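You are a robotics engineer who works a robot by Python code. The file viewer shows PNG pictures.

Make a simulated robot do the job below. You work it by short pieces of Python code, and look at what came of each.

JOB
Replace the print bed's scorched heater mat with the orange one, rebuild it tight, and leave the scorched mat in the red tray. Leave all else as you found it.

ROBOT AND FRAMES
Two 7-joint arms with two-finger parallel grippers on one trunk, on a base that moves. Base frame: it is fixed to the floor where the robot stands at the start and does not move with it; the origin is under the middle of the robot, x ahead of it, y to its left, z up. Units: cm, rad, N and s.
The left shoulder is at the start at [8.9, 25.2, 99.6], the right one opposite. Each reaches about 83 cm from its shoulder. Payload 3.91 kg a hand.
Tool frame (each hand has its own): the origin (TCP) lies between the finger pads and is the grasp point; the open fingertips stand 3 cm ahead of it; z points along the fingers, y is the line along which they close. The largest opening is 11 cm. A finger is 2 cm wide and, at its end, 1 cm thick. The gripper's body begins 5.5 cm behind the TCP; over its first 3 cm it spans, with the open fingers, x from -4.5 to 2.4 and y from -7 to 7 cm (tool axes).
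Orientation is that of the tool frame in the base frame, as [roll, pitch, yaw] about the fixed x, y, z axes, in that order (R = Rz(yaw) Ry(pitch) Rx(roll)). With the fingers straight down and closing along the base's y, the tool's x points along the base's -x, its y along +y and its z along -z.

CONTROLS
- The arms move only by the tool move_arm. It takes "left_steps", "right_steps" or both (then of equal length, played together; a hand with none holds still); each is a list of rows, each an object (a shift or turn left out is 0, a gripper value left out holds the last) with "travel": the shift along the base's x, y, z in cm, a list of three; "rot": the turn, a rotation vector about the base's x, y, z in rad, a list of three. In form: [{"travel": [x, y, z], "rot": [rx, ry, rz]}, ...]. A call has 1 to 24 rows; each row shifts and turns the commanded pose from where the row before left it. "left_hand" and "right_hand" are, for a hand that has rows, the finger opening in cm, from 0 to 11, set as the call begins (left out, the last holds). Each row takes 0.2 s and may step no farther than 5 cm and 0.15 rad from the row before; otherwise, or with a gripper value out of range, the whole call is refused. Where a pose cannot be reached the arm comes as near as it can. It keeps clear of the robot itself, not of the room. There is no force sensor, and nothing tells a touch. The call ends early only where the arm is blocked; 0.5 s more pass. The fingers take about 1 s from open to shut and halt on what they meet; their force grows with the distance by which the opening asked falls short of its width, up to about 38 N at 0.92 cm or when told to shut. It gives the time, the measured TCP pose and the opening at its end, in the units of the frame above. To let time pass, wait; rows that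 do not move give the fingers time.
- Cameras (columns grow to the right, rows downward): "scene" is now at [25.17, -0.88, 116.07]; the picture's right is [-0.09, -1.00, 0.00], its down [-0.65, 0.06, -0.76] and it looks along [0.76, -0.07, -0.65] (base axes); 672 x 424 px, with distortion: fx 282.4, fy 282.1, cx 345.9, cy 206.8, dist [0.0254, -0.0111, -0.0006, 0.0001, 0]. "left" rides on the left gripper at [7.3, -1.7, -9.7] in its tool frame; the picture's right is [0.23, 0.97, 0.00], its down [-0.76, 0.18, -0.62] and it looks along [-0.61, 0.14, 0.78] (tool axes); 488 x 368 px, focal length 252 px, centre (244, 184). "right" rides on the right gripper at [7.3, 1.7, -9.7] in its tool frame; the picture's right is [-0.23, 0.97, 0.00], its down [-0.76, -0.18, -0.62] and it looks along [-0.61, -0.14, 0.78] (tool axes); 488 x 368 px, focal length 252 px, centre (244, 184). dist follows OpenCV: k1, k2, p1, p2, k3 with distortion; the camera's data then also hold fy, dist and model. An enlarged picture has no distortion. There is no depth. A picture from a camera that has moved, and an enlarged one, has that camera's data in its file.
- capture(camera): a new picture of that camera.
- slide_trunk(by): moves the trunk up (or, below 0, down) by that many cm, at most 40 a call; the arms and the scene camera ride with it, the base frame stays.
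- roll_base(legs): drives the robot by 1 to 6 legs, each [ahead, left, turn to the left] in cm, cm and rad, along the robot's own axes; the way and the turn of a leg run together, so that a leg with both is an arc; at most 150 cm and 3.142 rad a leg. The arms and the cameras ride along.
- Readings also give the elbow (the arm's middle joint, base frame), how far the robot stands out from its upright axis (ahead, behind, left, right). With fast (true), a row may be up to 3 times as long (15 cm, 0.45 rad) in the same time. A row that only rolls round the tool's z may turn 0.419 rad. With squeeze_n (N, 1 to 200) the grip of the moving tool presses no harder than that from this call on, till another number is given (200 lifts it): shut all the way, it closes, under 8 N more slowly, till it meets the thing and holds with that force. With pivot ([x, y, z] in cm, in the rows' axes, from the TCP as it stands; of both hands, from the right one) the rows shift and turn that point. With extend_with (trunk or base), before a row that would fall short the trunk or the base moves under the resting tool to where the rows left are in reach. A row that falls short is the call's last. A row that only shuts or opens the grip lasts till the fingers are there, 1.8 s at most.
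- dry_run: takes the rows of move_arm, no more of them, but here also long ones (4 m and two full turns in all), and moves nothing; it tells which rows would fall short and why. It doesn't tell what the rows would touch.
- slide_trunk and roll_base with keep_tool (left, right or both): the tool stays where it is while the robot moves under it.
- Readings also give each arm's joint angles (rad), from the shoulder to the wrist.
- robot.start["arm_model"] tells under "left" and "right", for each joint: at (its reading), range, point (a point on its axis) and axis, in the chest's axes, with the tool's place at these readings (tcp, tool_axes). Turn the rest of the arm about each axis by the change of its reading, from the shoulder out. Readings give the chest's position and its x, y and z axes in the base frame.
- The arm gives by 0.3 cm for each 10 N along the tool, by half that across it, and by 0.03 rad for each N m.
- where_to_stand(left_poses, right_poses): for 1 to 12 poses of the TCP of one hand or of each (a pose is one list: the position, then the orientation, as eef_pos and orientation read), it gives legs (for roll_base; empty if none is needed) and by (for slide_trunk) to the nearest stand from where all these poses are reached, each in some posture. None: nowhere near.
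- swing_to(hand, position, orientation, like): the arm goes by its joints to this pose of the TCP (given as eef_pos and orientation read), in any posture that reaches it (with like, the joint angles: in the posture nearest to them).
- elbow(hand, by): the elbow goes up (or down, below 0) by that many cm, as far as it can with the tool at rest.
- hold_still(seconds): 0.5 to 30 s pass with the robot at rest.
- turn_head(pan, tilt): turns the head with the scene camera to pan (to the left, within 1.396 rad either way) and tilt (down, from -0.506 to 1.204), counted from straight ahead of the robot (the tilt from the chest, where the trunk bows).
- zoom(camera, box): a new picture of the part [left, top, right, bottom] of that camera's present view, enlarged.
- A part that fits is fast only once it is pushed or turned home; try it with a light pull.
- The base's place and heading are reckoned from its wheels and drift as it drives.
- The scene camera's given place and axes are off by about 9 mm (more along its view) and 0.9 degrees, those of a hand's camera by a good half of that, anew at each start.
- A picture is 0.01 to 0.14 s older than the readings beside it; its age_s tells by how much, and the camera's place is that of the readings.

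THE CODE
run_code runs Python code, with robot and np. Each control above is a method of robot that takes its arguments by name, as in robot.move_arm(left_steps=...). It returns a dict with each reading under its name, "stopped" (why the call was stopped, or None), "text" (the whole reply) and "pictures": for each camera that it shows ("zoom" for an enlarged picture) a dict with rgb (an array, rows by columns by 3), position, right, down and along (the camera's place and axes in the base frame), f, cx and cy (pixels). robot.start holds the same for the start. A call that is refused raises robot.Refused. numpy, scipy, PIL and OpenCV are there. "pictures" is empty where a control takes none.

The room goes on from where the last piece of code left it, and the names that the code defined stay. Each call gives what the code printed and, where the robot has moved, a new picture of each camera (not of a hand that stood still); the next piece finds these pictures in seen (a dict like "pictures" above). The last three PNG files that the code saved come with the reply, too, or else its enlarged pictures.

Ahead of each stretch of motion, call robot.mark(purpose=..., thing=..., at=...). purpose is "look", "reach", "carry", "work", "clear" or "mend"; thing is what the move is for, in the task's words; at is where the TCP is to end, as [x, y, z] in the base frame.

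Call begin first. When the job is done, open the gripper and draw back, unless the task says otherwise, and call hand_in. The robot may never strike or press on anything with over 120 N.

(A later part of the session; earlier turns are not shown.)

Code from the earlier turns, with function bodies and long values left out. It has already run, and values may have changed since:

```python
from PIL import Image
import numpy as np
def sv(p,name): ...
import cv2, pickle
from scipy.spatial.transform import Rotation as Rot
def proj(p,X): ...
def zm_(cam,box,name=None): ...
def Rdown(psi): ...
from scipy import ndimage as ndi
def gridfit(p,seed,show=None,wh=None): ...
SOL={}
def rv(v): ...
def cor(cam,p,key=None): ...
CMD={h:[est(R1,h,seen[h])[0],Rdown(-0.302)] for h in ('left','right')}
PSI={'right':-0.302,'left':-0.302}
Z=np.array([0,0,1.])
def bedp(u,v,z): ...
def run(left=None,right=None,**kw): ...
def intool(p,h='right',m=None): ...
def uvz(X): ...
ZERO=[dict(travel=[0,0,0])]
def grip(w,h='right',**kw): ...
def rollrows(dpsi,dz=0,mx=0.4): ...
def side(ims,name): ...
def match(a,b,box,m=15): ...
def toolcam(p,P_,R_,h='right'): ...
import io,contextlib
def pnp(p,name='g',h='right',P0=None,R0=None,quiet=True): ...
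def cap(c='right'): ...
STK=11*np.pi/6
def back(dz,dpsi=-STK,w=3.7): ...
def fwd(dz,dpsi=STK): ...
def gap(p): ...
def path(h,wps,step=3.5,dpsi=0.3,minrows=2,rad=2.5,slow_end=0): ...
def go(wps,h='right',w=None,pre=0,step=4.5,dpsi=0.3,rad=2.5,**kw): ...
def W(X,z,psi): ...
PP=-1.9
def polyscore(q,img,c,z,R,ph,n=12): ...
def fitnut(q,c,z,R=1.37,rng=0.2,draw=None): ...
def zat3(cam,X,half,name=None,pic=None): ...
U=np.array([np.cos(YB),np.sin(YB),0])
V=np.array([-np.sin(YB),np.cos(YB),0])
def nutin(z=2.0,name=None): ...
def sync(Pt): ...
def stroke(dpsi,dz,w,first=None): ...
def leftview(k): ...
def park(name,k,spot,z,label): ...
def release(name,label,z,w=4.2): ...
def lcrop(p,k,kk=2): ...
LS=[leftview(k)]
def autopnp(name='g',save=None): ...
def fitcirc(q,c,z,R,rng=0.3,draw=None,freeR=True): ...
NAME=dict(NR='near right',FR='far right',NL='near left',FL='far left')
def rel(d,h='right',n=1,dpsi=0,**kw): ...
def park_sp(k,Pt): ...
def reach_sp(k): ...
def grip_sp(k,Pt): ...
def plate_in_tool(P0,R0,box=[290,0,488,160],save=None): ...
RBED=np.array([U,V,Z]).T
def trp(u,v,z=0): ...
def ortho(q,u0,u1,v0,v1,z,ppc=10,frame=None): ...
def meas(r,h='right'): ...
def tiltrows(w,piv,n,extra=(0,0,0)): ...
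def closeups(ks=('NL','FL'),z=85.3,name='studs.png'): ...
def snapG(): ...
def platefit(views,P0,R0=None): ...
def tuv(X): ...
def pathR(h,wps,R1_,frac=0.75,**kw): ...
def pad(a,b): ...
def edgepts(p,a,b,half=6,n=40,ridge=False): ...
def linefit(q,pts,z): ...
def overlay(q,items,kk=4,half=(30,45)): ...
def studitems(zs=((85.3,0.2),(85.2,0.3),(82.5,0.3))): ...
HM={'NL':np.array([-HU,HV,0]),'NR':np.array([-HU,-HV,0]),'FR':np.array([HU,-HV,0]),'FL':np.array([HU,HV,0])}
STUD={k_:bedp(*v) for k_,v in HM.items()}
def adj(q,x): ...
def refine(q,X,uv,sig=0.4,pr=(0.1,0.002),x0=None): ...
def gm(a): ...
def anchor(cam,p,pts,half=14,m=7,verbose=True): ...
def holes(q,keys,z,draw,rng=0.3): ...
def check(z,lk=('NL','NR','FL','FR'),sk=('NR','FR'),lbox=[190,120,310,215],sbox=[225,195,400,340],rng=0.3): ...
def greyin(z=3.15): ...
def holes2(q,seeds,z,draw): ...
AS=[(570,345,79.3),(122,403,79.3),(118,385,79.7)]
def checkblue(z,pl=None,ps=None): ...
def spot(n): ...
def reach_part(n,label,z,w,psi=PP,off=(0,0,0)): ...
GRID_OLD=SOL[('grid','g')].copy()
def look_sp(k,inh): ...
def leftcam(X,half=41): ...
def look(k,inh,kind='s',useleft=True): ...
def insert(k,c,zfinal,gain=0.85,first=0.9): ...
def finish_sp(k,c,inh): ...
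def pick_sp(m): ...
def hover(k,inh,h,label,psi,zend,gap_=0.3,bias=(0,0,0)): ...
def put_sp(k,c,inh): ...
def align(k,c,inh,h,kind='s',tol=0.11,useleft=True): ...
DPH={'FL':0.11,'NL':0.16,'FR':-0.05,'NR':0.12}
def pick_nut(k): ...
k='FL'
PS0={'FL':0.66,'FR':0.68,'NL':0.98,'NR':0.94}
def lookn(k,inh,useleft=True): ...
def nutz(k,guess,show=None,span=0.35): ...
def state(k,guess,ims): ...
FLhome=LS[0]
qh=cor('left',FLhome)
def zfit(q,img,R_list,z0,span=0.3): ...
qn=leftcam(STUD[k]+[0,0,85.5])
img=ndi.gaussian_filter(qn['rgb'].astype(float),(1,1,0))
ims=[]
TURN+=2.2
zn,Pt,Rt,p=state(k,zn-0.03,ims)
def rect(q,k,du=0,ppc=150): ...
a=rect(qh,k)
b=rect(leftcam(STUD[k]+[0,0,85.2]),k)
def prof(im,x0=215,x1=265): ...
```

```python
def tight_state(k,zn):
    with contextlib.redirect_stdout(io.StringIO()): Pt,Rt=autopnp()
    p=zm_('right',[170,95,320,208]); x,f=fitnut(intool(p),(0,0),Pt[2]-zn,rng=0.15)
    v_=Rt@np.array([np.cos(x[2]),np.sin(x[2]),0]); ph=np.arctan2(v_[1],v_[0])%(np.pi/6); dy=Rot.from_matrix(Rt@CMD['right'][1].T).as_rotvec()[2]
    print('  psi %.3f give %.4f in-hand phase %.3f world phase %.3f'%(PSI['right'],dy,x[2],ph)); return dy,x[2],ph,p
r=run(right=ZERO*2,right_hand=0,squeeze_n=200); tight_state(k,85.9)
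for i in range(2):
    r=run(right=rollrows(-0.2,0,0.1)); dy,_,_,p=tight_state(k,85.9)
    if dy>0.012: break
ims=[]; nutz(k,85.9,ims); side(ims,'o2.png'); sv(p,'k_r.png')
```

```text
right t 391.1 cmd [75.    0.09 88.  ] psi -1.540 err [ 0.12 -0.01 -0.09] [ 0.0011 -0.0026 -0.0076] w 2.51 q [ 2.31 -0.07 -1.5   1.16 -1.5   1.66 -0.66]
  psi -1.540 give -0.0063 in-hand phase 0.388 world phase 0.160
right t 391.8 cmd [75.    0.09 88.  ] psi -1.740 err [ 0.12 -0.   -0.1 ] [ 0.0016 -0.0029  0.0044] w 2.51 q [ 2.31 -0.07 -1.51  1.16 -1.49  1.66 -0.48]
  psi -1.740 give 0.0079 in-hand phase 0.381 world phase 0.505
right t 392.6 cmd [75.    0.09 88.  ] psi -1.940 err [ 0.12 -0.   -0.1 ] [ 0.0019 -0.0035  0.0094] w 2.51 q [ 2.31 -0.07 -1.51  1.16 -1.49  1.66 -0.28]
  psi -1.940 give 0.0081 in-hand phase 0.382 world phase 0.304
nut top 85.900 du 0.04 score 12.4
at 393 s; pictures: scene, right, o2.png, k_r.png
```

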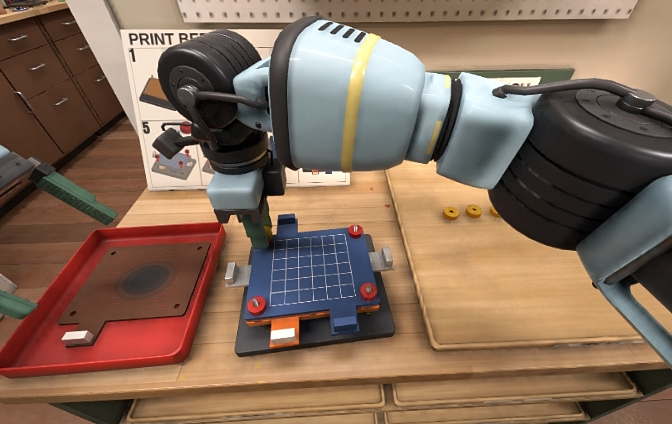

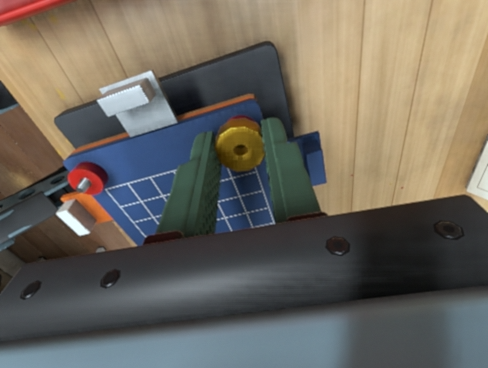

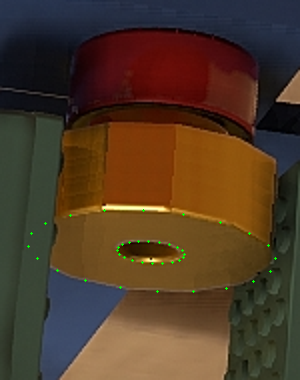

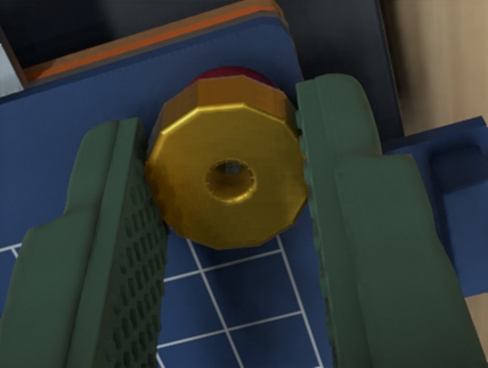

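```python
TURN+=0.4; ph0=0.382
for i in range(6):
    r=run(right=rollrows(-0.3,-0.005,0.15)); TURN+=0.3; dy,pin,_,p=tight_state(k,85.89)
    if dy>0.017 or abs(np.angle(np.exp(12j*(pin-ph0))))/12>0.05: break
print(TURN/2/np.pi)
ims=[]; nutz(k,85.9,ims); side(ims,'o2.png'); sv(p,'k_r.png')
```

```text
right t 393.3 cmd [75.    0.09 87.99] psi -2.240 err [ 0.1  -0.01 -0.09] [ 0.0016 -0.0045  0.0164] w 2.51 q [ 2.31 -0.07 -1.52  1.16 -1.49  1.66  0.01]
  psi -2.240 give 0.0167 in-hand phase 0.370 world phase 0.024
right t 394.0 cmd [75.    0.09 87.99] psi -2.540 err [ 0.15  0.17 -0.16] [ 0.0029 -0.0017  0.0174] w 2.63 q [ 2.35 -0.07 -1.55  1.16 -1.44  1.64  0.31]
  psi -2.540 give 0.0203 in-hand phase 0.229 world phase 0.393
4.175962484560731
nut top 85.890 du 0.04 score 9.0
at 394 s; pictures: scene, right, o2.png, k_r.png
```

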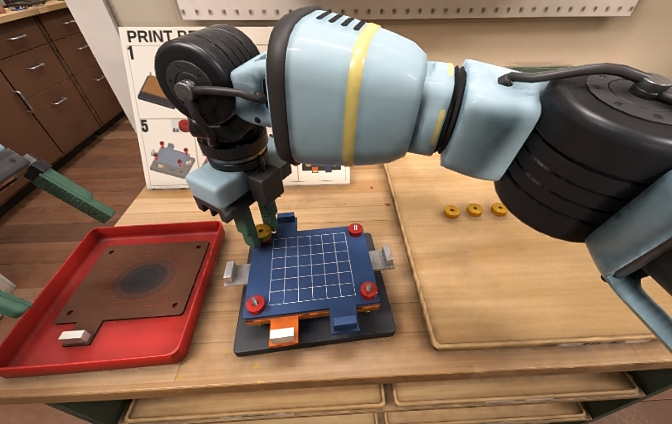

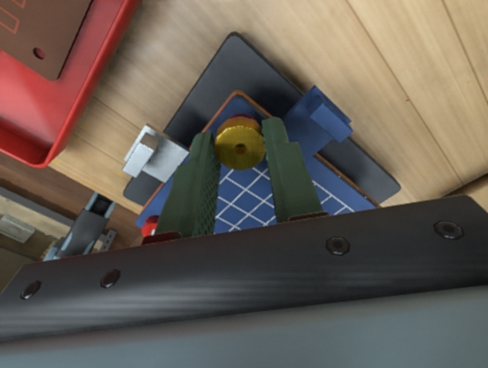

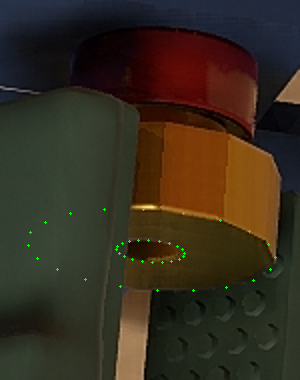

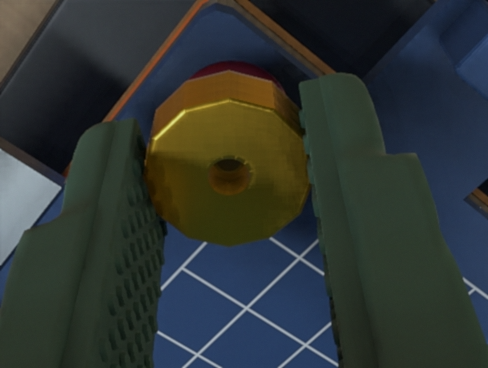

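```python
r=run(right=rollrows(-0.22,0,0.11)); TURN+=0.22; dy,pin,_,p=tight_state(k,85.89)
sv(p,'k_r.png'); sv(zm_('scene',[220,205,405,360]),'k_s.png')
```

```text
right t 394.7 cmd [75.    0.09 87.99] psi -2.760 err [ 0.19  0.21 -0.16] [0.002  0.004  0.0074] w 2.7 q [ 2.35 -0.08 -1.56  1.14 -1.44  1.64  0.53]
  psi -2.760 give 0.0090 in-hand phase 0.517 world phase 0.397
at 395 s; pictures: scene, right, k_r.png, k_s.png
```

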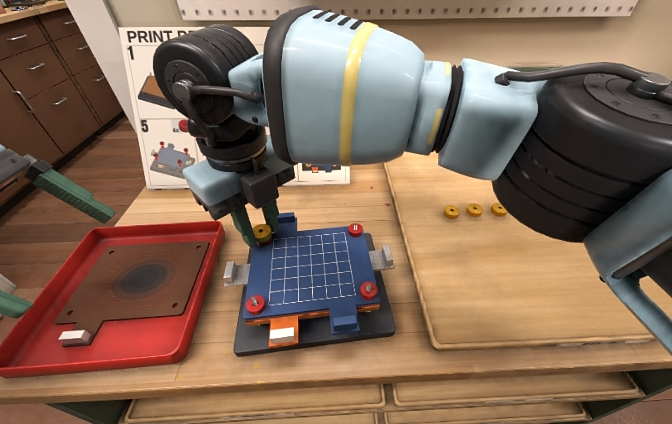

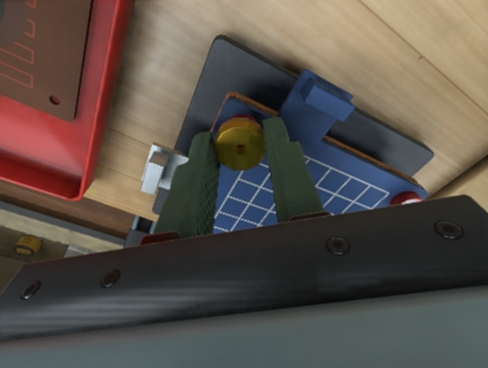

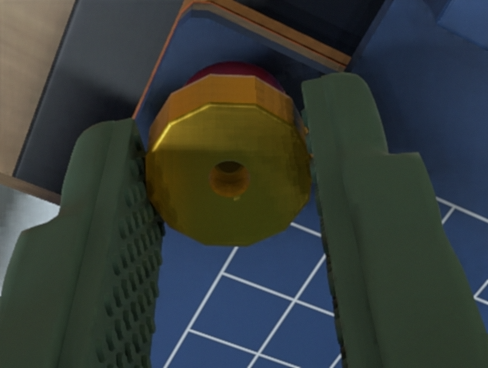

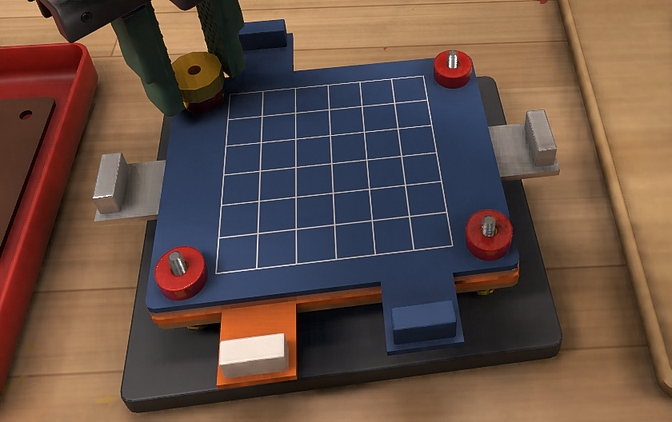

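```python
robot.mark(purpose='clear',thing='far left thumb nut',at=[*STUD[k][:2].round(1).tolist(),91])
r=grip(4.0); tight_state(k,85.89); nutz(k,85.9)
CMD['right'][0]+=np.array([0.07,0.02,-0.1])
ZN=80.0
def pick_nut(k):
    off=Rdown(PP)@np.array({'FL':[0.1,-0.03,0],'NL':[-0.05,-0.03,0],'FR':[0.1,-0.02,0],'NR':[0,-0.02,0]}[k])
    r=reach_part('n'+k,NAME[k]+' thumb nut',82.05,4.0,psi=PP+DPH[k],off=off); m=meas(r)
    p=zm_('right',[170,95,320,208]); x,f=fitnut(intool(p),(0,0),m[2]-ZN,rng=0.4); print('seen',x.round(3),m.round(2))
    corr=CMD['right'][1]@np.array([x[0],x[1],0])+[0,0,82.0-m[2]]
    if abs(x[0])>0.08 or np.linalg.norm(corr)>0.2: rel(corr*0.85)
    r=grip(0,squeeze_n=200); m=meas(r); zz=m[2]-ZN
    p=zm_('right',[170,95,320,208],'k_r.png'); x,f=fitnut(intool(p),(0,0),zz); print('in hand',x.round(3),round(zz,2))
    return np.array([x[0],x[1],zz])
k='NR'; inh=pick_nut(k)
def regrid():
    ps=zm_('scene',[220,205,405,360],'k_s.png'); qs=anchor('scene',ps,AS); c=SOL['cell'][0]
    k4=[(0,0),(6,0),(6,6),(0,6)]; g=gridfit(ps,dict(zip(k4,proj(qs,[bedp((i-3)*c,(j-3)*c,83.55) for i,j in k4]))))
    Pp,Rp=platefit([(qs,{((i-3)*c,(j-3)*c,0):uv for (i,j),uv in g.items()})],bedp(0,0,83.55))
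    d=uvz(Pp)-[0.054,-0.019,0]; dy=Rot.from_matrix(RBED.T@Rp).as_rotvec()[2]-0.0015
    SOL[('grid','g')]=GRID_OLD+np.r_[(d[0]*U+d[1]*V)[:2],0,dy]; print('grid shift',d.round(3),round(dy,4))
regrid()
r=hover(k,inh,1.35,NAME[k]+' thumb nut',PS0[k],88.3)
c=lookn(k,inh); print(inh)
```

```text
right t 395.2 cmd [75.    0.09 87.99] psi -2.760 err [ 0.12  0.08 -0.11] [ 0.      0.0064 -0.0026] w 4.01 q [ 2.35 -0.08 -1.56  1.14 -1.44  1.64  0.54]
  psi -2.760 give -0.0013 in-hand phase 0.509 world phase 0.395
nut top 85.890 du 0.02 score 8.0
right t 398.6 cmd [ 69.13 -41.53  82.05] psi -1.780 err [ 0.19 -0.08 -0.16] [-0.0028  0.001   0.0034] w 4.01 q [ 2.21  0.81 -1.55  1.36 -1.57  1.59 -1.11]
seen [ 0.032 -0.221  0.265  1.359] [ 69.44 -41.64  81.98]
right t 399.2 cmd [ 68.95 -41.47  82.07] psi -1.780 err [ 0.37  0.09 -0.16] [-0.0028  0.001   0.0014] w 4.01 q [ 2.21  0.81 -1.55  1.38 -1.57  1.6  -1.1 ]
right t 399.7 cmd [ 68.95 -41.47  82.07] psi -1.780 err [ 0.37  0.09 -0.16] [-0.0028  0.001   0.0014] w 2.59 q [ 2.21  0.81 -1.55  1.38 -1.57  1.59 -1.1 ]
in hand [-0.094 -0.016  0.261  1.354] 1.93
scene anchor [(0.96, [-0.1, -0.0]), (0.97, [-0.1, -0.7]), (0.98, [-0.0, -0.8])] res 0.09
grid 335 rms cells 0.005 49
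plate uvz [ 0.132  0.069 83.514] rot about u,v,z [-0.0005  0.0013  0.0006] rms px 0.02
grid shift [ 0.078  0.088 83.514] -0.0009
right t 403.4 cmd [ 61.19 -10.12  88.91] psi 0.940 err [-0.07  0.05 -0.  ] [0.0045 0.0012 0.0006] w 2.58 q [ 2.26  0.42 -1.39  1.93 -1.44  1.74 -2.85]
pnp n 12 rms 0.14 tool-cmd [-0.085  0.012 -0.122] [ 0.0045 -0.0015 -0.0008] tool [ 61.108 -10.106  88.788]
hand cam only [-0.118  0.046 86.858] in-hand [-0.134  0.022  0.251  1.358] world phase 0.164
both [-0.098  0.046 86.858] [14.782  0.     0.04 ]
[-0.1411024  0.0035529  1.9300404]
at 403 s; pictures: scene, right, k_r.png, k_s.png, o1.png
```

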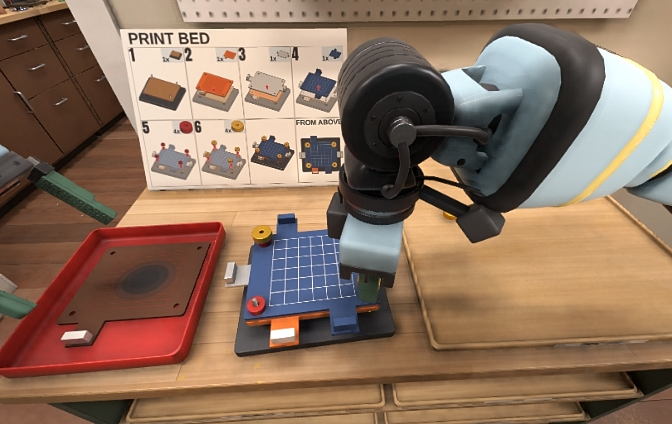

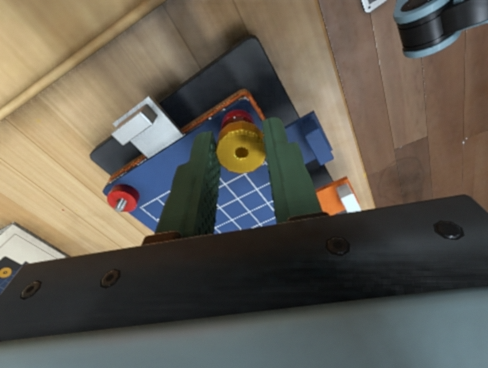

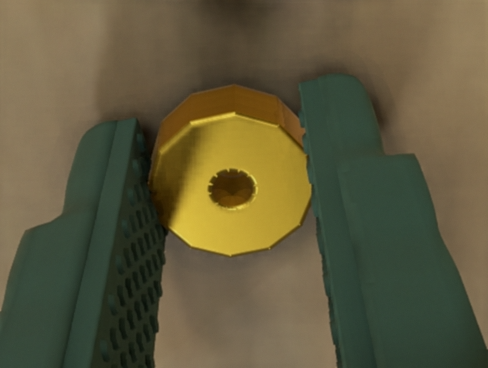

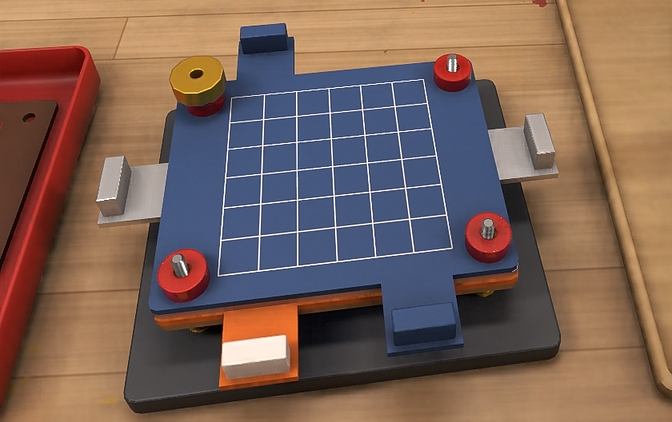

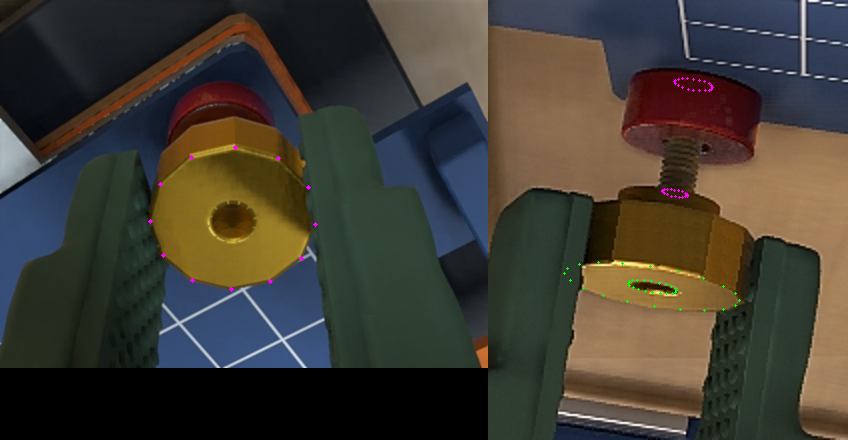

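```python
def seat_nut(k,c):
    e=(STUD[k]-c)*[1,1,0]; d=c[2]-86.30+0.13
    robot.mark(purpose='work',thing=NAME[k]+' thumb nut',at=[*STUD[k][:2].round(1).tolist(),87.8])
    r=run(right=[dict(travel=(e*0.8).tolist()),dict(travel=[0,0,-0.03])]+[dict(travel=[0,0,-(d-0.03)*f]) for f in (0.2,0.3,0.3,0.2)])
    ims=[]; zn=nutz(k,86.35,ims); Pt,Rt=autopnp(); side(ims,'o2.png'); print('axis off',(uvz(Pt)-HM[k]).round(3),'in-hand z',round(Pt[2]-zn,2))
    return zn,Pt,Rt,ims
zn,Pt,Rt,ims=seat_nut(k,c)
```

```text
right t 404.9 cmd [ 61.26 -10.17  88.22] psi 0.940 err [-0.2   0.06 -0.01] [0.0029 0.0023 0.0006] w 2.51 q [ 2.28  0.42 -1.41  1.93 -1.43  1.72 -2.86]
nut top 86.250 du -0.02 score 15.4
pnp n 10 rms 0.16 tool-cmd [-0.135 -0.085 -0.007] [0.0063 0.001  0.0002] tool [ 61.123 -10.259  88.215]
axis off [-0.074 -0.238 88.215] in-hand z 1.97
at 405 s; pictures: scene, right, o2.png
```

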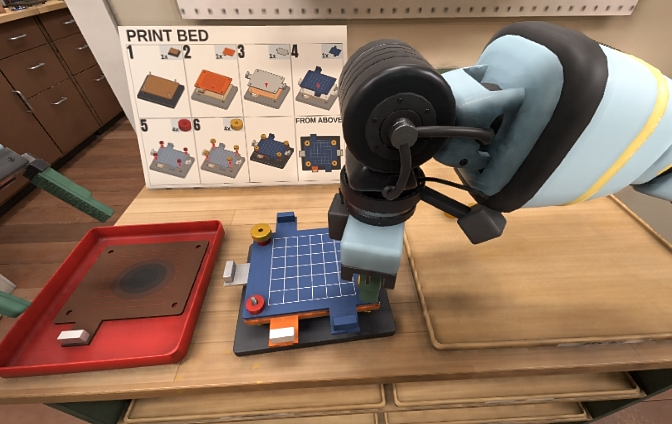

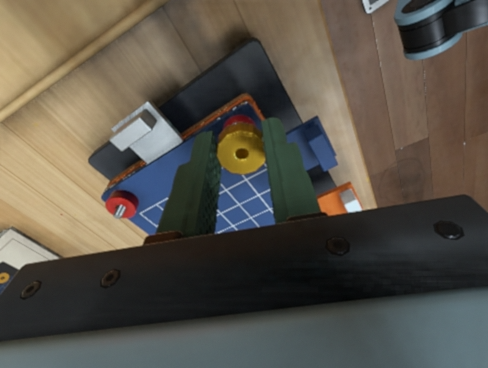

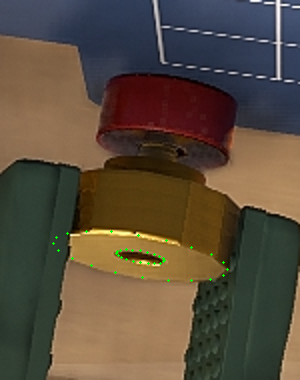

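```python
def first_stroke(k,inh,Pt,Rt,dz=-0.12):
    o=Rt@np.array([inh[0],inh[1],0]); ce=(STUD[k]-(Pt+o))*[1,1,0]
    ce=ce*0.7 if np.linalg.norm(ce)>0.06 else ce*0
    n=14; rows=[]; prev=np.zeros(3)
    for i in range(n):
        t=(i+1)/n; cur=o-rv([0,0,-STK*t])@o+ce*min(1,t*4)+[0,0,dz*t]; rows.append(dict(travel=(cur-prev).tolist(),rot=[0,0,-STK/n])); prev=cur
    try: return run(right=rows)
    except robot.Refused: return run(right=rows,fast=True)
z0=zn; r=first_stroke(k,inh,Pt,Rt,-0.15)
zn,Pt,Rt,p=state(k,zn-0.09,ims); side(ims,'o2.png'); sv(p,'k_r.png')
```

```text
right t 408.3 cmd [ 61.37 -10.14  88.07] psi -4.820 err [-0.07 -0.14 -0.  ] [-0.0031 -0.0001 -0.003 ] w 2.51 q [ 2.63  0.41 -1.81  1.93 -1.22  1.39  2.83]
nut top 86.200 du -0.02 score 12.0
pnp n 21 rms 0.03 tool-cmd [-0.128 -0.127  0.064] [-0.0013 -0.0004 -0.0032] tool [ 61.239 -10.262  88.136]
in-hand [-0.187  0.008  0.141  1.339] z 1.94 world phase 0.272 axis off [ 0.04 -0.21]
at 408 s; pictures: scene, right, o2.png, k_r.png
```

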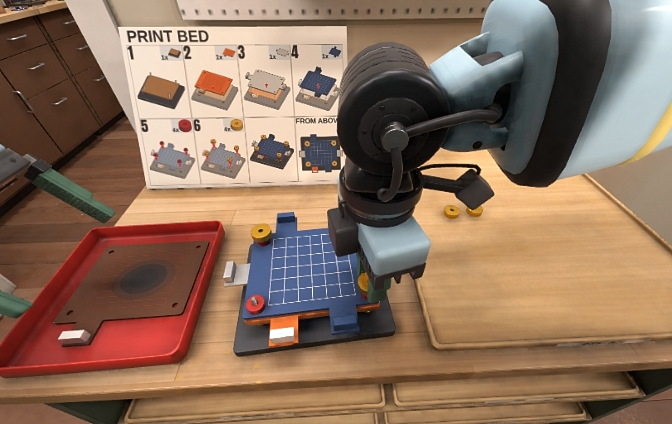

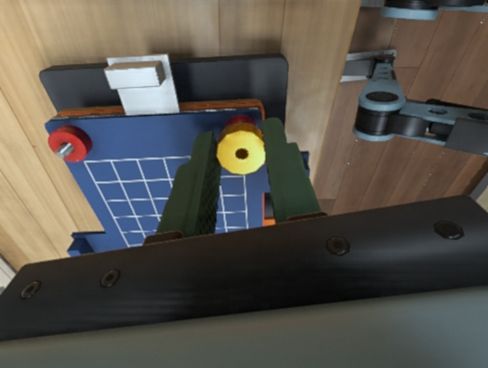

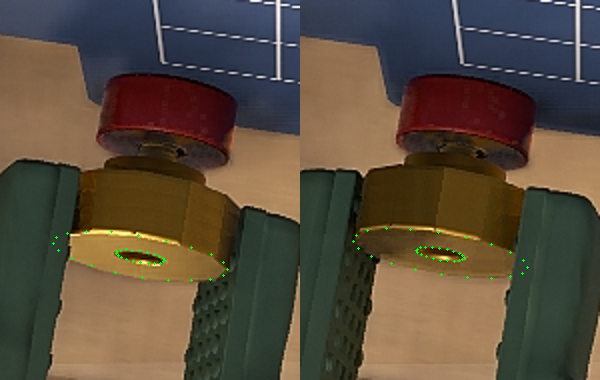

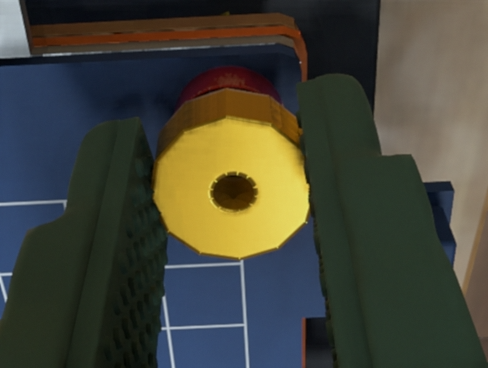

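```python
def backc(k,Pt,zn,gain=0.85):
    e=(STUD[k]-Pt)*[1,1,0]; e=e*gain if np.linalg.norm(e)>0.07 else e*0
    dz=float(np.clip(zn+1.98-Pt[2],-0.2,0.25))
    rows=ZERO*2+([dict(travel=e.tolist())] if e.any() else [])+rollrows(STK,dz,0.415)
    return run(right=rows,right_hand=3.7)
def midstrokes(k,zn,Pt,ims,n=3):
    for i in range(n):
        r=backc(k,Pt,zn); r=stroke(-STK,-0.1,0)
        z0=zn; zn,Pt,Rt,p=state(k,zn-0.09,ims)
        if not 0.04<z0-zn<0.15: print('unexpected drop'); break
    side(ims[-5:],'o2.png'); sv(p,'k_r.png'); return zn,Pt
zn,Pt=midstrokes(k,zn,Pt,ims)
```

```text
right t 412.4 cmd [61.39 -9.96 88.12] psi 0.940 err [ 0.09  0.12 -0.11] [ 0.0011 -0.0001 -0.0014] w 3.69 q [ 2.27  0.41 -1.42  1.92 -1.44  1.72 -2.86]
right t 416.3 cmd [61.39 -9.96 88.02] psi -4.820 err [-0.06  0.09 -0.05] [ 0.0068 -0.0022 -0.004 ] w 2.63 q [ 2.62  0.4  -1.8   1.93 -1.22  1.39  2.83]
nut top 86.060 du -0.04 score 12.2
pnp n 23 rms 0.06 tool-cmd [-0.107  0.029 -0.122] [ 0.0068  0.0002 -0.0035] tool [61.278 -9.927 87.893]
in-hand [0.136 0.004 0.143 1.344] z 1.83 world phase 0.270 axis off [-0.02  0.12]
right t 420.5 cmd [ 61.37 -10.06  88.16] psi 0.940 err [ 0.06  0.   -0.15] [0.0039 0.0004 0.0046] w 3.67 q [ 2.26  0.42 -1.41  1.92 -1.44  1.72 -2.86]
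right t 424.4 cmd [ 61.37 -10.06  88.06] psi -4.820 err [-0.    0.16 -0.14] [ 0.0052  0.002  -0.002 ] w 2.66 q [ 2.61  0.4  -1.79  1.93 -1.23  1.4   2.83]
nut top 86.010 du -0.02 score 12.8
pnp n 23 rms 0.05 tool-cmd [-0.087  0.09  -0.191] [ 0.0056  0.0028 -0.0025] tool [61.284 -9.971 87.872]
in-hand [0.112 0.011 0.157 1.338] z 1.86 world phase 0.257 axis off [-0.    0.08]
right t 428.6 cmd [ 61.35 -10.13  88.18] psi 0.940 err [-0.14  0.06 -0.4 ] [ 0.0019 -0.0007 -0.0014] w 3.62 q [ 2.26  0.42 -1.4   1.93 -1.45  1.73 -2.86]
right t 432.6 cmd [ 61.35 -10.13  88.08] psi -4.820 err [-0.08 -0.1  -0.25] [ 0.0006 -0.0035 -0.004 ] w 2.53 q [ 2.6   0.41 -1.78  1.93 -1.24  1.41  2.84]
nut top 85.920 du -0.02 score 11.8
pnp n 22 rms 0.03 tool-cmd [-0.106 -0.101 -0.266] [ 0.0012 -0.0006 -0.0035] tool [ 61.246 -10.231  87.815]
in-hand [-0.153  0.007  0.142  1.339] z 1.89 world phase 0.271 axis off [ 0.04 -0.18]
at 433 s; pictures: scene, right, o2.png, k_r.png
```

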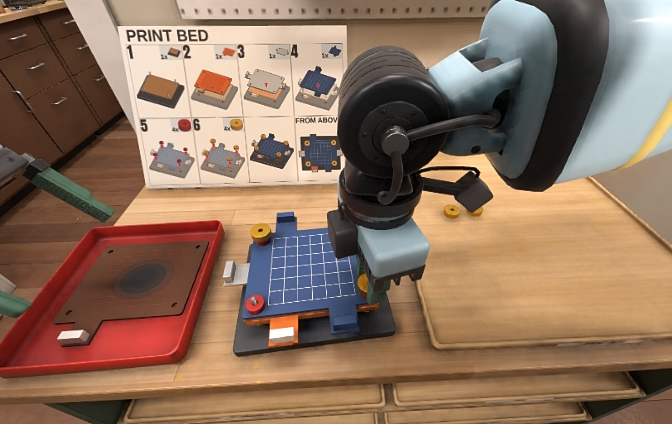

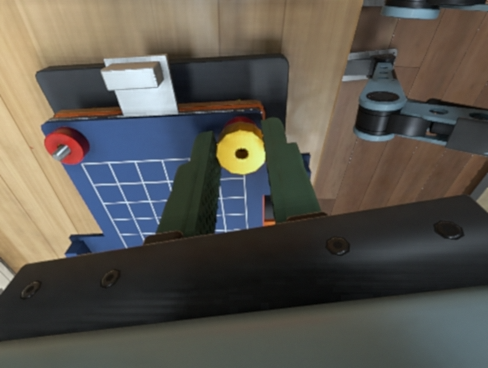

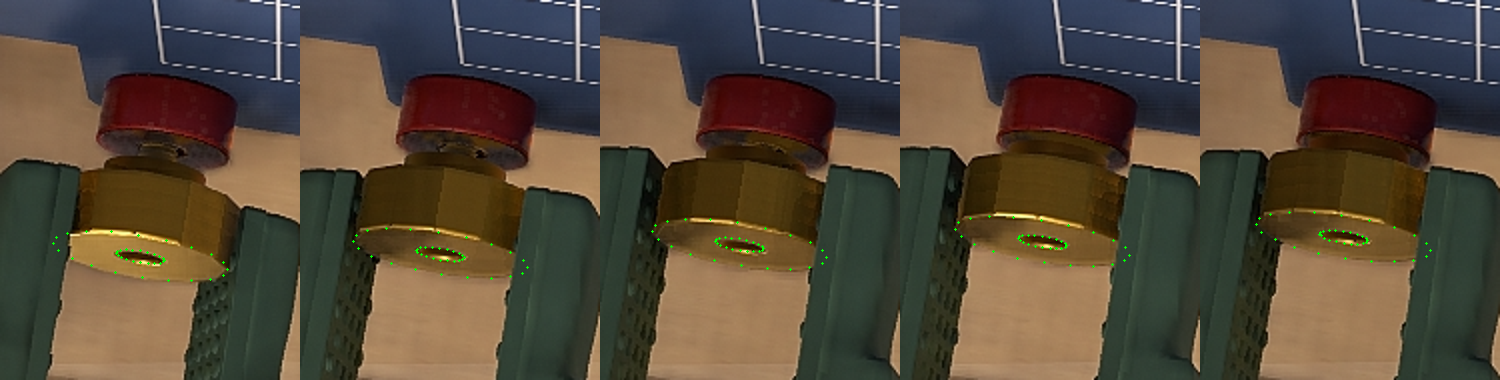

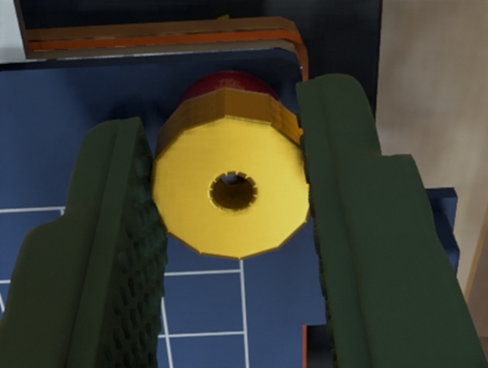

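```python
def final_stroke(k,zn,Pt,first=2.1):
    r=backc(k,Pt,zn,0.5); r=stroke(-first,-0.035,0)
    dy,pin,ph,p=tight_state(k,zn-0.035); tot=first
    for i in range(10):
        r=run(right=rollrows(-0.3,0,0.15)); tot+=0.3; dy,pin,ph2,p=tight_state(k,zn-0.04)
        turned=(ph-ph2+0.1)%(np.pi/6)-0.1; ph=ph2; print('  nut turned %.3f of 0.3, total %.2f'%(turned,tot))
        if turned<0.06: break
    ims=[]; zn=nutz(k,zn-0.04,ims); side(ims,'o2.png'); sv(p,'k_r.png'); return zn
zn=final_stroke(k,zn,Pt,1.8)
```

```text
right t 436.7 cmd [ 61.36 -10.04  88.17] psi 0.940 err [-0.07  0.09 -0.14] [0.0041 0.004  0.0036] w 3.71 q [ 2.26  0.42 -1.4   1.93 -1.44  1.73 -2.86]
right t 438.7 cmd [ 61.36 -10.04  88.13] psi -0.860 err [-0.12  0.14 -0.13] [-0.0005 -0.0025  0.0004] w 2.65 q [ 2.32  0.43 -1.47  1.94 -1.42  1.66 -1.06]
  psi -0.860 give -0.0003 in-hand phase 0.157 world phase 0.030
right t 439.5 cmd [ 61.36 -10.04  88.13] psi -1.160 err [-0.07  0.05 -0.13] [0.0043 0.0002 0.0054] w 2.61 q [ 2.33  0.43 -1.5   1.94 -1.41  1.64 -0.77]
  psi -1.160 give 0.0032 in-hand phase 0.087 world phase 0.327
  nut turned 0.226 of 0.3, total 2.10
right t 440.2 cmd [ 61.36 -10.04  88.13] psi -1.460 err [ 0.   -0.06 -0.17] [0.0038 0.0019 0.0064] w 2.5 q [ 2.34  0.43 -1.51  1.94 -1.41  1.63 -0.47]
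  psi -1.460 give 0.0058 in-hand phase 0.432 world phase 0.208
  nut turned 0.119 of 0.3, total 2.40
right t 441.0 cmd [ 61.36 -10.04  88.13] psi -1.760 err [-0.03 -0.04 -0.17] [-0.0019  0.0008  0.0134] w 2.5 q [ 2.35  0.43 -1.52  1.94 -1.4   1.62 -0.18]
  psi -1.760 give 0.0120 in-hand phase 0.392 world phase 0.478
  nut turned 0.253 of 0.3, total 2.70
right t 441.7 cmd [ 61.36 -10.04  88.13] psi -2.060 err [-0.08 -0.08 -0.08] [-0.      0.0063  0.0174] w 2.51 q [ 2.38  0.43 -1.55  1.93 -1.38  1.6   0.11]
  psi -2.060 give 0.0175 in-hand phase 0.360 world phase 0.216
  nut turned 0.263 of 0.3, total 3.00
right t 442.4 cmd [ 61.36 -10.04  88.13] psi -2.360 err [-0.04  0.08 -0.19] [0.0003 0.0045 0.0154] w 2.66 q [ 2.39  0.42 -1.56  1.93 -1.38  1.6   0.41]
  psi -2.360 give 0.0162 in-hand phase 0.138 world phase 0.136
  nut turned 0.080 of 0.3, total 3.30
right t 443.2 cmd [ 61.36 -10.04  88.13] psi -2.660 err [ 0.04  0.09 -0.06] [-0.001   0.0006  0.0034] w 2.63 q [ 2.4   0.42 -1.58  1.93 -1.37  1.57  0.72]
  psi -2.660 give 0.0030 in-hand phase 0.355 world phase 0.130
  nut turned 0.007 of 0.3, total 3.60
nut top 85.870 du -0.04 score 12.7
at 443 s; pictures: scene, right, o2.png, k_r.png
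```

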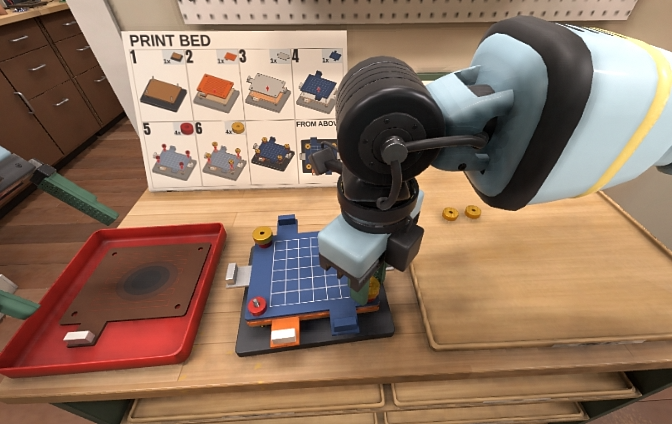

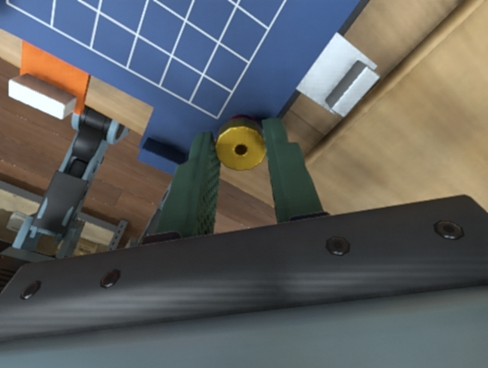

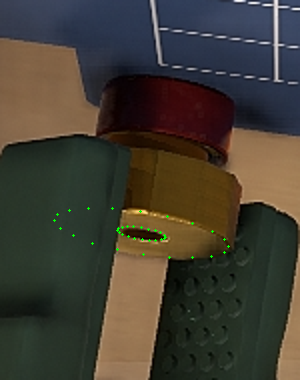

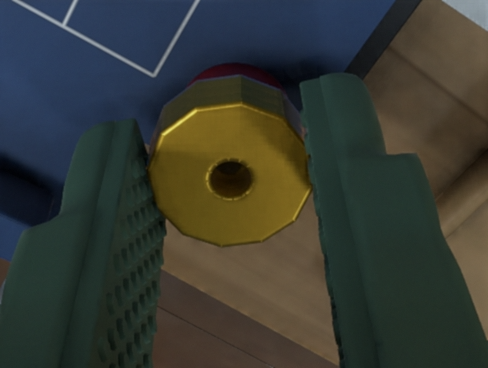

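```python
robot.mark(purpose='clear',thing='near right thumb nut',at=[*STUD[k][:2].round(1).tolist(),91])
r=grip(4.0)
CMD['right'][0]+=np.array([-0.03,0.03,-0.15])
k='NL'; inh=pick_nut(k); regrid()
r=hover(k,inh,1.35,NAME[k]+' thumb nut',PS0[k],88.3,gap_=0.35)
c=lookn(k,inh); print(inh)
```

```text
right t 443.8 cmd [ 61.36 -10.04  88.13] psi -2.660 err [ 0.09 -0.03 -0.14] [-0.0014  0.0015  0.0024] w 4.06 q [ 2.4   0.43 -1.58  1.93 -1.37  1.57  0.72]
right t 446.3 cmd [ 72.18 -33.11  82.05] psi -1.740 err [-0.07  0.23 -0.13] [0.0024 0.002  0.0024] w 4.06 q [ 2.23  0.66 -1.59  1.4  -1.54  1.57 -0.96]
seen [0.    0.15  0.259 1.352] [ 72.06 -32.98  81.91]
right t 446.9 cmd [ 72.18 -33.11  82.05] psi -1.740 err [-0.01  0.11  0.01] [0.0022 0.001  0.0024] w 2.57 q [ 2.23  0.65 -1.59  1.39 -1.54  1.57 -0.97]
in hand [ 0.029 -0.023  0.284  1.363] 1.95
scene anchor [(0.96, [0.0, -0.1]), (0.95, [0.1, -0.6]), (0.96, [0.3, -0.5])] res 0.08
grid 335 rms cells 0.0052 49
plate uvz [ 0.13   0.067 83.52 ] rot about u,v,z [0.0003 0.0011 0.0012] rms px 0.03
grid shift [ 0.076  0.086 83.52 ] -0.0003
right t 450.6 cmd [65.09  3.04 88.98] psi 0.980 err [0.03 0.05 0.09] [-0.003  -0.0009 -0.0004] w 2.57 q [ 2.32  0.01 -1.44  1.58 -1.44  1.7  -2.84]
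pnp n 35 rms 0.09 tool-cmd [ 0.047 -0.054  0.085] [-0.0024  0.0025 -0.0018] tool [65.133  2.982 89.065]
hand cam only [ 0.011 -0.036 87.115] in-hand [0.03  0.012 0.269 1.354] world phase 0.186
both [ 0.041 -0.036 87.115] [17.559  0.     0.06 ]
[ 0.02077446 -0.01638331  1.94982466]
at 451 s; pictures: scene, right, k_r.png, k_s.png, o1.png
```

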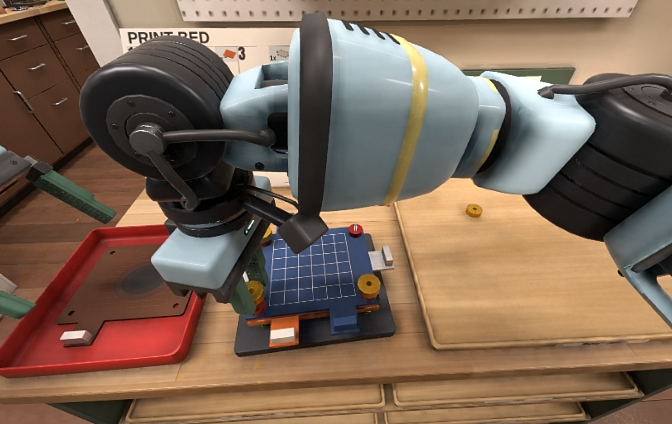

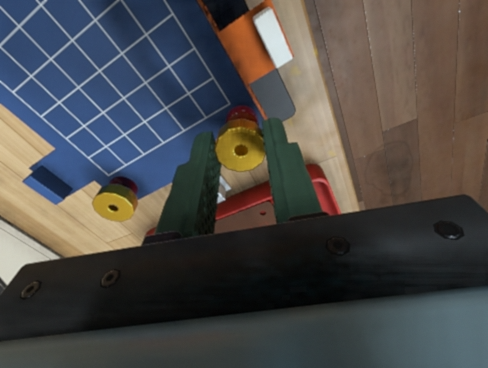

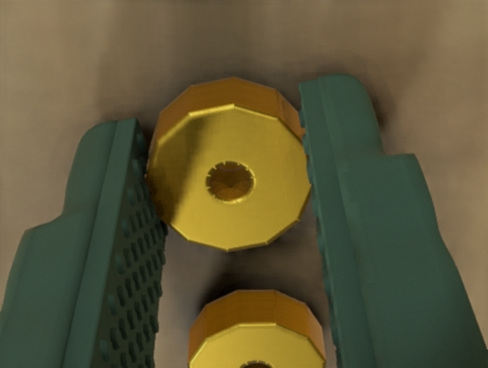

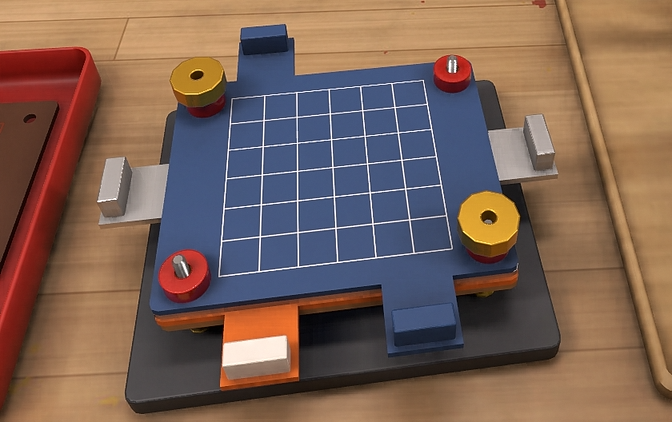

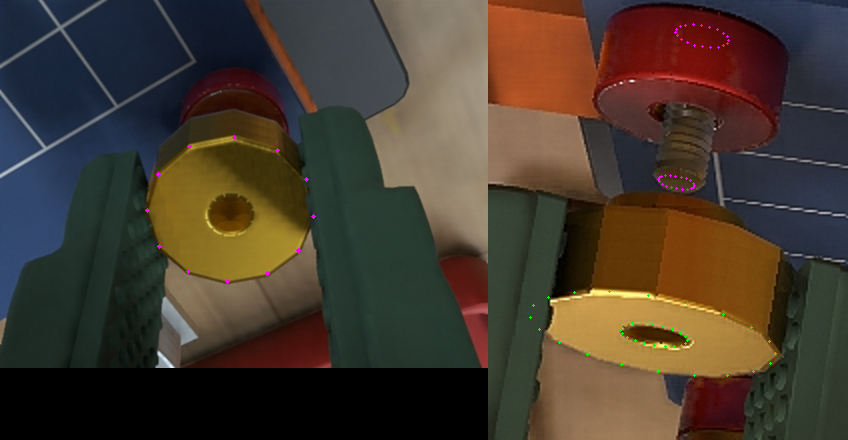

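```python
c=c-0.03*U
zn,Pt,Rt,ims=seat_nut(k,c)
assert zn<86.4
z0=zn; r=first_stroke(k,inh,Pt,Rt,-0.12)
zn,Pt,Rt,p=state(k,zn-0.09,ims); side(ims,'o2.png'); sv(p,'k_r.png')
```

```text
right t 451.9 cmd [65.09  3.07 88.03] psi 0.980 err [0.01 0.03 0.25] [-0.0008  0.0025 -0.0004] w 2.52 q [ 2.3   0.01 -1.45  1.58 -1.46  1.69 -2.84]
nut top 86.300 du 0.00 score 18.6
pnp n 35 rms 0.08 tool-cmd [ 0.01  -0.048  0.2  ] [-0.0012  0.0041 -0.0006] tool [65.097  3.018 88.235]
axis off [ 0.001  0.021 88.235] in-hand z 1.94
right t 455.1 cmd [65.07  3.06 87.91] psi -4.780 err [-0.   -0.    0.29] [ 0.0017 -0.0035  0.003 ] w 2.51 q [ 2.59  0.   -1.78  1.59 -1.17  1.37  2.84]
nut top 86.210 du 0.00 score 13.3
pnp n 21 rms 0.03 tool-cmd [ 0.018 -0.041  0.221] [ 0.0003 -0.0006  0.0024] tool [65.092  3.02  88.136]
in-hand [0.023 0.009 0.423 1.335] z 1.93 world phase 0.036 axis off [-0.    0.02]
at 455 s; pictures: scene, right, o2.png, k_r.png
```

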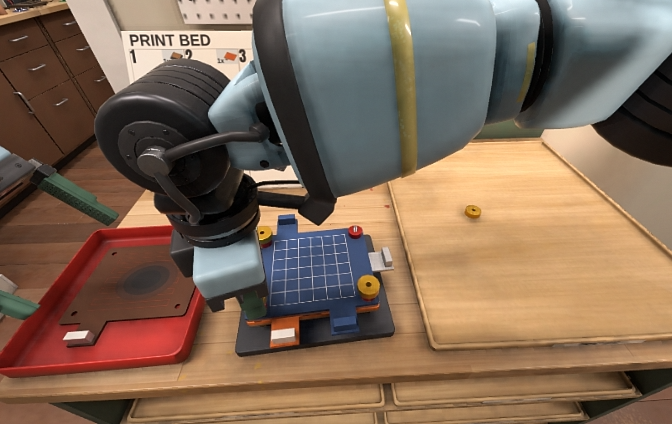

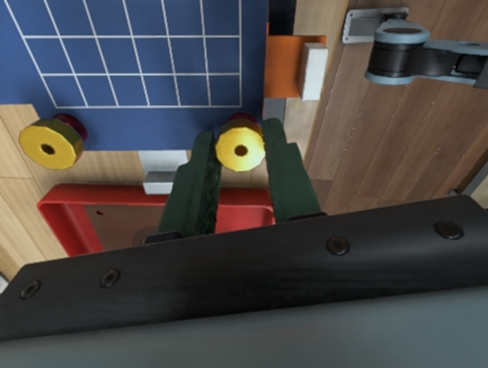

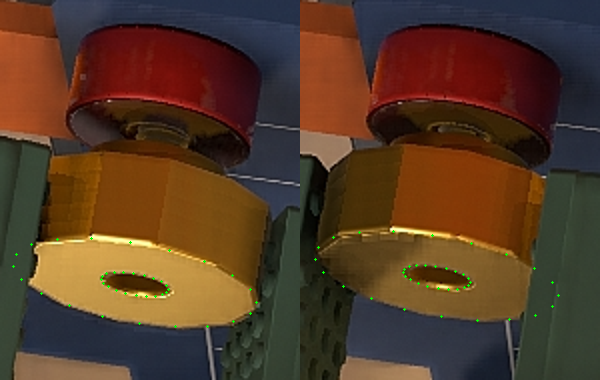

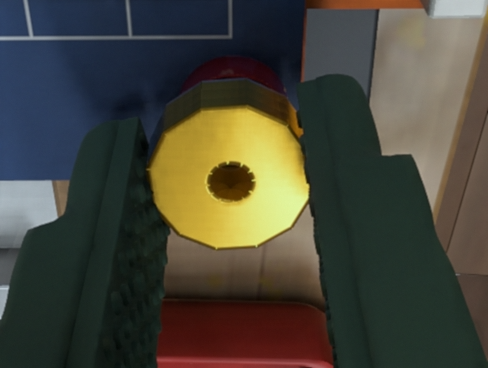

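```python
Pt[2]-=0.1
zn,Pt=midstrokes(k,zn,Pt,ims)
assert 85.88<zn<85.98
zn=final_stroke(k,zn,Pt,2.4)
```

```text
right t 459.0 cmd [65.07  3.06 88.07] psi 0.980 err [-0.01 -0.17 -0.02] [ 0.0031 -0.0025  0.0036] w 3.7 q [ 2.27  0.02 -1.44  1.6  -1.48  1.7  -2.84]
right t 462.9 cmd [65.07  3.06 87.97] psi -4.780 err [ 0.06 -0.13  0.07] [ 0.0017 -0.0045 -0.005 ] w 2.69 q [ 2.58  0.   -1.77  1.6  -1.18  1.38  2.85]
nut top 86.130 du 0.00 score 13.8
pnp n 21 rms 0.03 tool-cmd [ 0.011 -0.16   0.025] [-0.0005 -0.0001 -0.0036] tool [65.085  2.902 87.994]
in-hand [-0.089  0.013  0.398  1.338] z 1.86 world phase 0.055 axis off [ 0.02 -0.09]
right t 466.9 cmd [65.08  3.14 88.08] psi 0.980 err [ 0.   -0.04 -0.03] [ 0.0036  0.0019 -0.0004] w 3.67 q [ 2.29  0.01 -1.45  1.58 -1.47  1.69 -2.84]
right t 470.8 cmd [65.08  3.14 87.98] psi -4.780 err [0.04 0.06 0.03] [ 0.0019 -0.0015  0.001 ] w 2.64 q [ 2.58 -0.   -1.77  1.59 -1.18  1.39  2.85]
nut top 86.040 du 0.00 score 13.7
pnp n 21 rms 0.05 tool-cmd [ 0.029  0.    -0.065] [-0.0023  0.0021  0.0031] tool [65.107  3.144 87.92 ]
in-hand [0.152 0.015 0.414 1.338] z 1.88 world phase 0.045 axis off [-0.02  0.14]
right t 474.9 cmd [65.06  3.02 88.09] psi 0.980 err [ 0.07 -0.2  -0.15] [ 0.005  -0.0014  0.0076] w 3.67 q [ 2.28  0.02 -1.44  1.59 -1.48  1.7  -2.84]
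right t 478.8 cmd [65.06  3.02 87.99] psi -4.780 err [ 0.07 -0.14 -0.08] [-0.0042 -0.0021 -0.005 ] w 2.53 q [ 2.57  0.   -1.76  1.59 -1.19  1.4   2.86]
nut top 85.950 du 0.00 score 14.0
pnp n 21 rms 0.04 tool-cmd [ 0.027 -0.067 -0.136] [-0.0037  0.0002 -0.0041] tool [65.09   2.953 87.849]
in-hand [-0.043  0.012  0.403  1.337] z 1.90 world phase 0.049 axis off [ 0.01 -0.04]
right t 482.7 cmd [65.06  3.02 88.07] psi 0.980 err [ 0.13 -0.14  0.16] [0.0031 0.0011 0.0046] w 3.73 q [ 2.27  0.02 -1.44  1.59 -1.48  1.7  -2.84]
right t 485.0 cmd [65.06  3.02 88.03] psi -1.420 err [-0.02 -0.06 -0.01] [ 0.0015  0.0037 -0.0016] w 2.56 q [ 2.37  0.03 -1.53  1.6  -1.4   1.61 -0.44]
  psi -1.420 give -0.0018 in-hand phase 0.196 world phase 0.476
right t 485.8 cmd [65.06  3.02 88.03] psi -1.720 err [ 0.11 -0.11  0.07] [-0.0046  0.0031  0.0074] w 2.53 q [ 2.38  0.02 -1.54  1.6  -1.39  1.6  -0.15]
  psi -1.720 give 0.0107 in-hand phase 0.137 world phase 0.248
  nut turned 0.228 of 0.3, total 2.70
right t 486.5 cmd [65.06  3.02 88.03] psi -2.020 err [ 0.1  -0.07  0.07] [-0.0026  0.0039  0.0164] w 2.54 q [ 2.39  0.02 -1.56  1.6  -1.38  1.59  0.14]
  psi -2.020 give 0.0197 in-hand phase 0.098 world phase 0.519
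  nut turned 0.252 of 0.3, total 3.00
right t 487.2 cmd [65.06  3.02 88.03] psi -2.320 err [ 0.14  0.01 -0.03] [-0.0005  0.0024  0.0134] w 2.69 q [ 2.4   0.02 -1.57  1.6  -1.37  1.57  0.44]
  psi -2.320 give 0.0168 in-hand phase 0.439 world phase 0.400
  nut turned 0.119 of 0.3, total 3.30
right t 487.9 cmd [65.06  3.02 88.03] psi -2.620 err [ 0.1  -0.02 -0.05] [0.0038 0.0022 0.0054] w 2.68 q [ 2.42  0.02 -1.58  1.6  -1.36  1.56  0.74]
  psi -2.620 give 0.0056 in-hand phase 0.143 world phase 0.384
  nut turned 0.016 of 0.3, total 3.60
nut top 85.900 du 0.00 score 14.6
at 488 s; pictures: scene, right, o2.png, k_r.png
```

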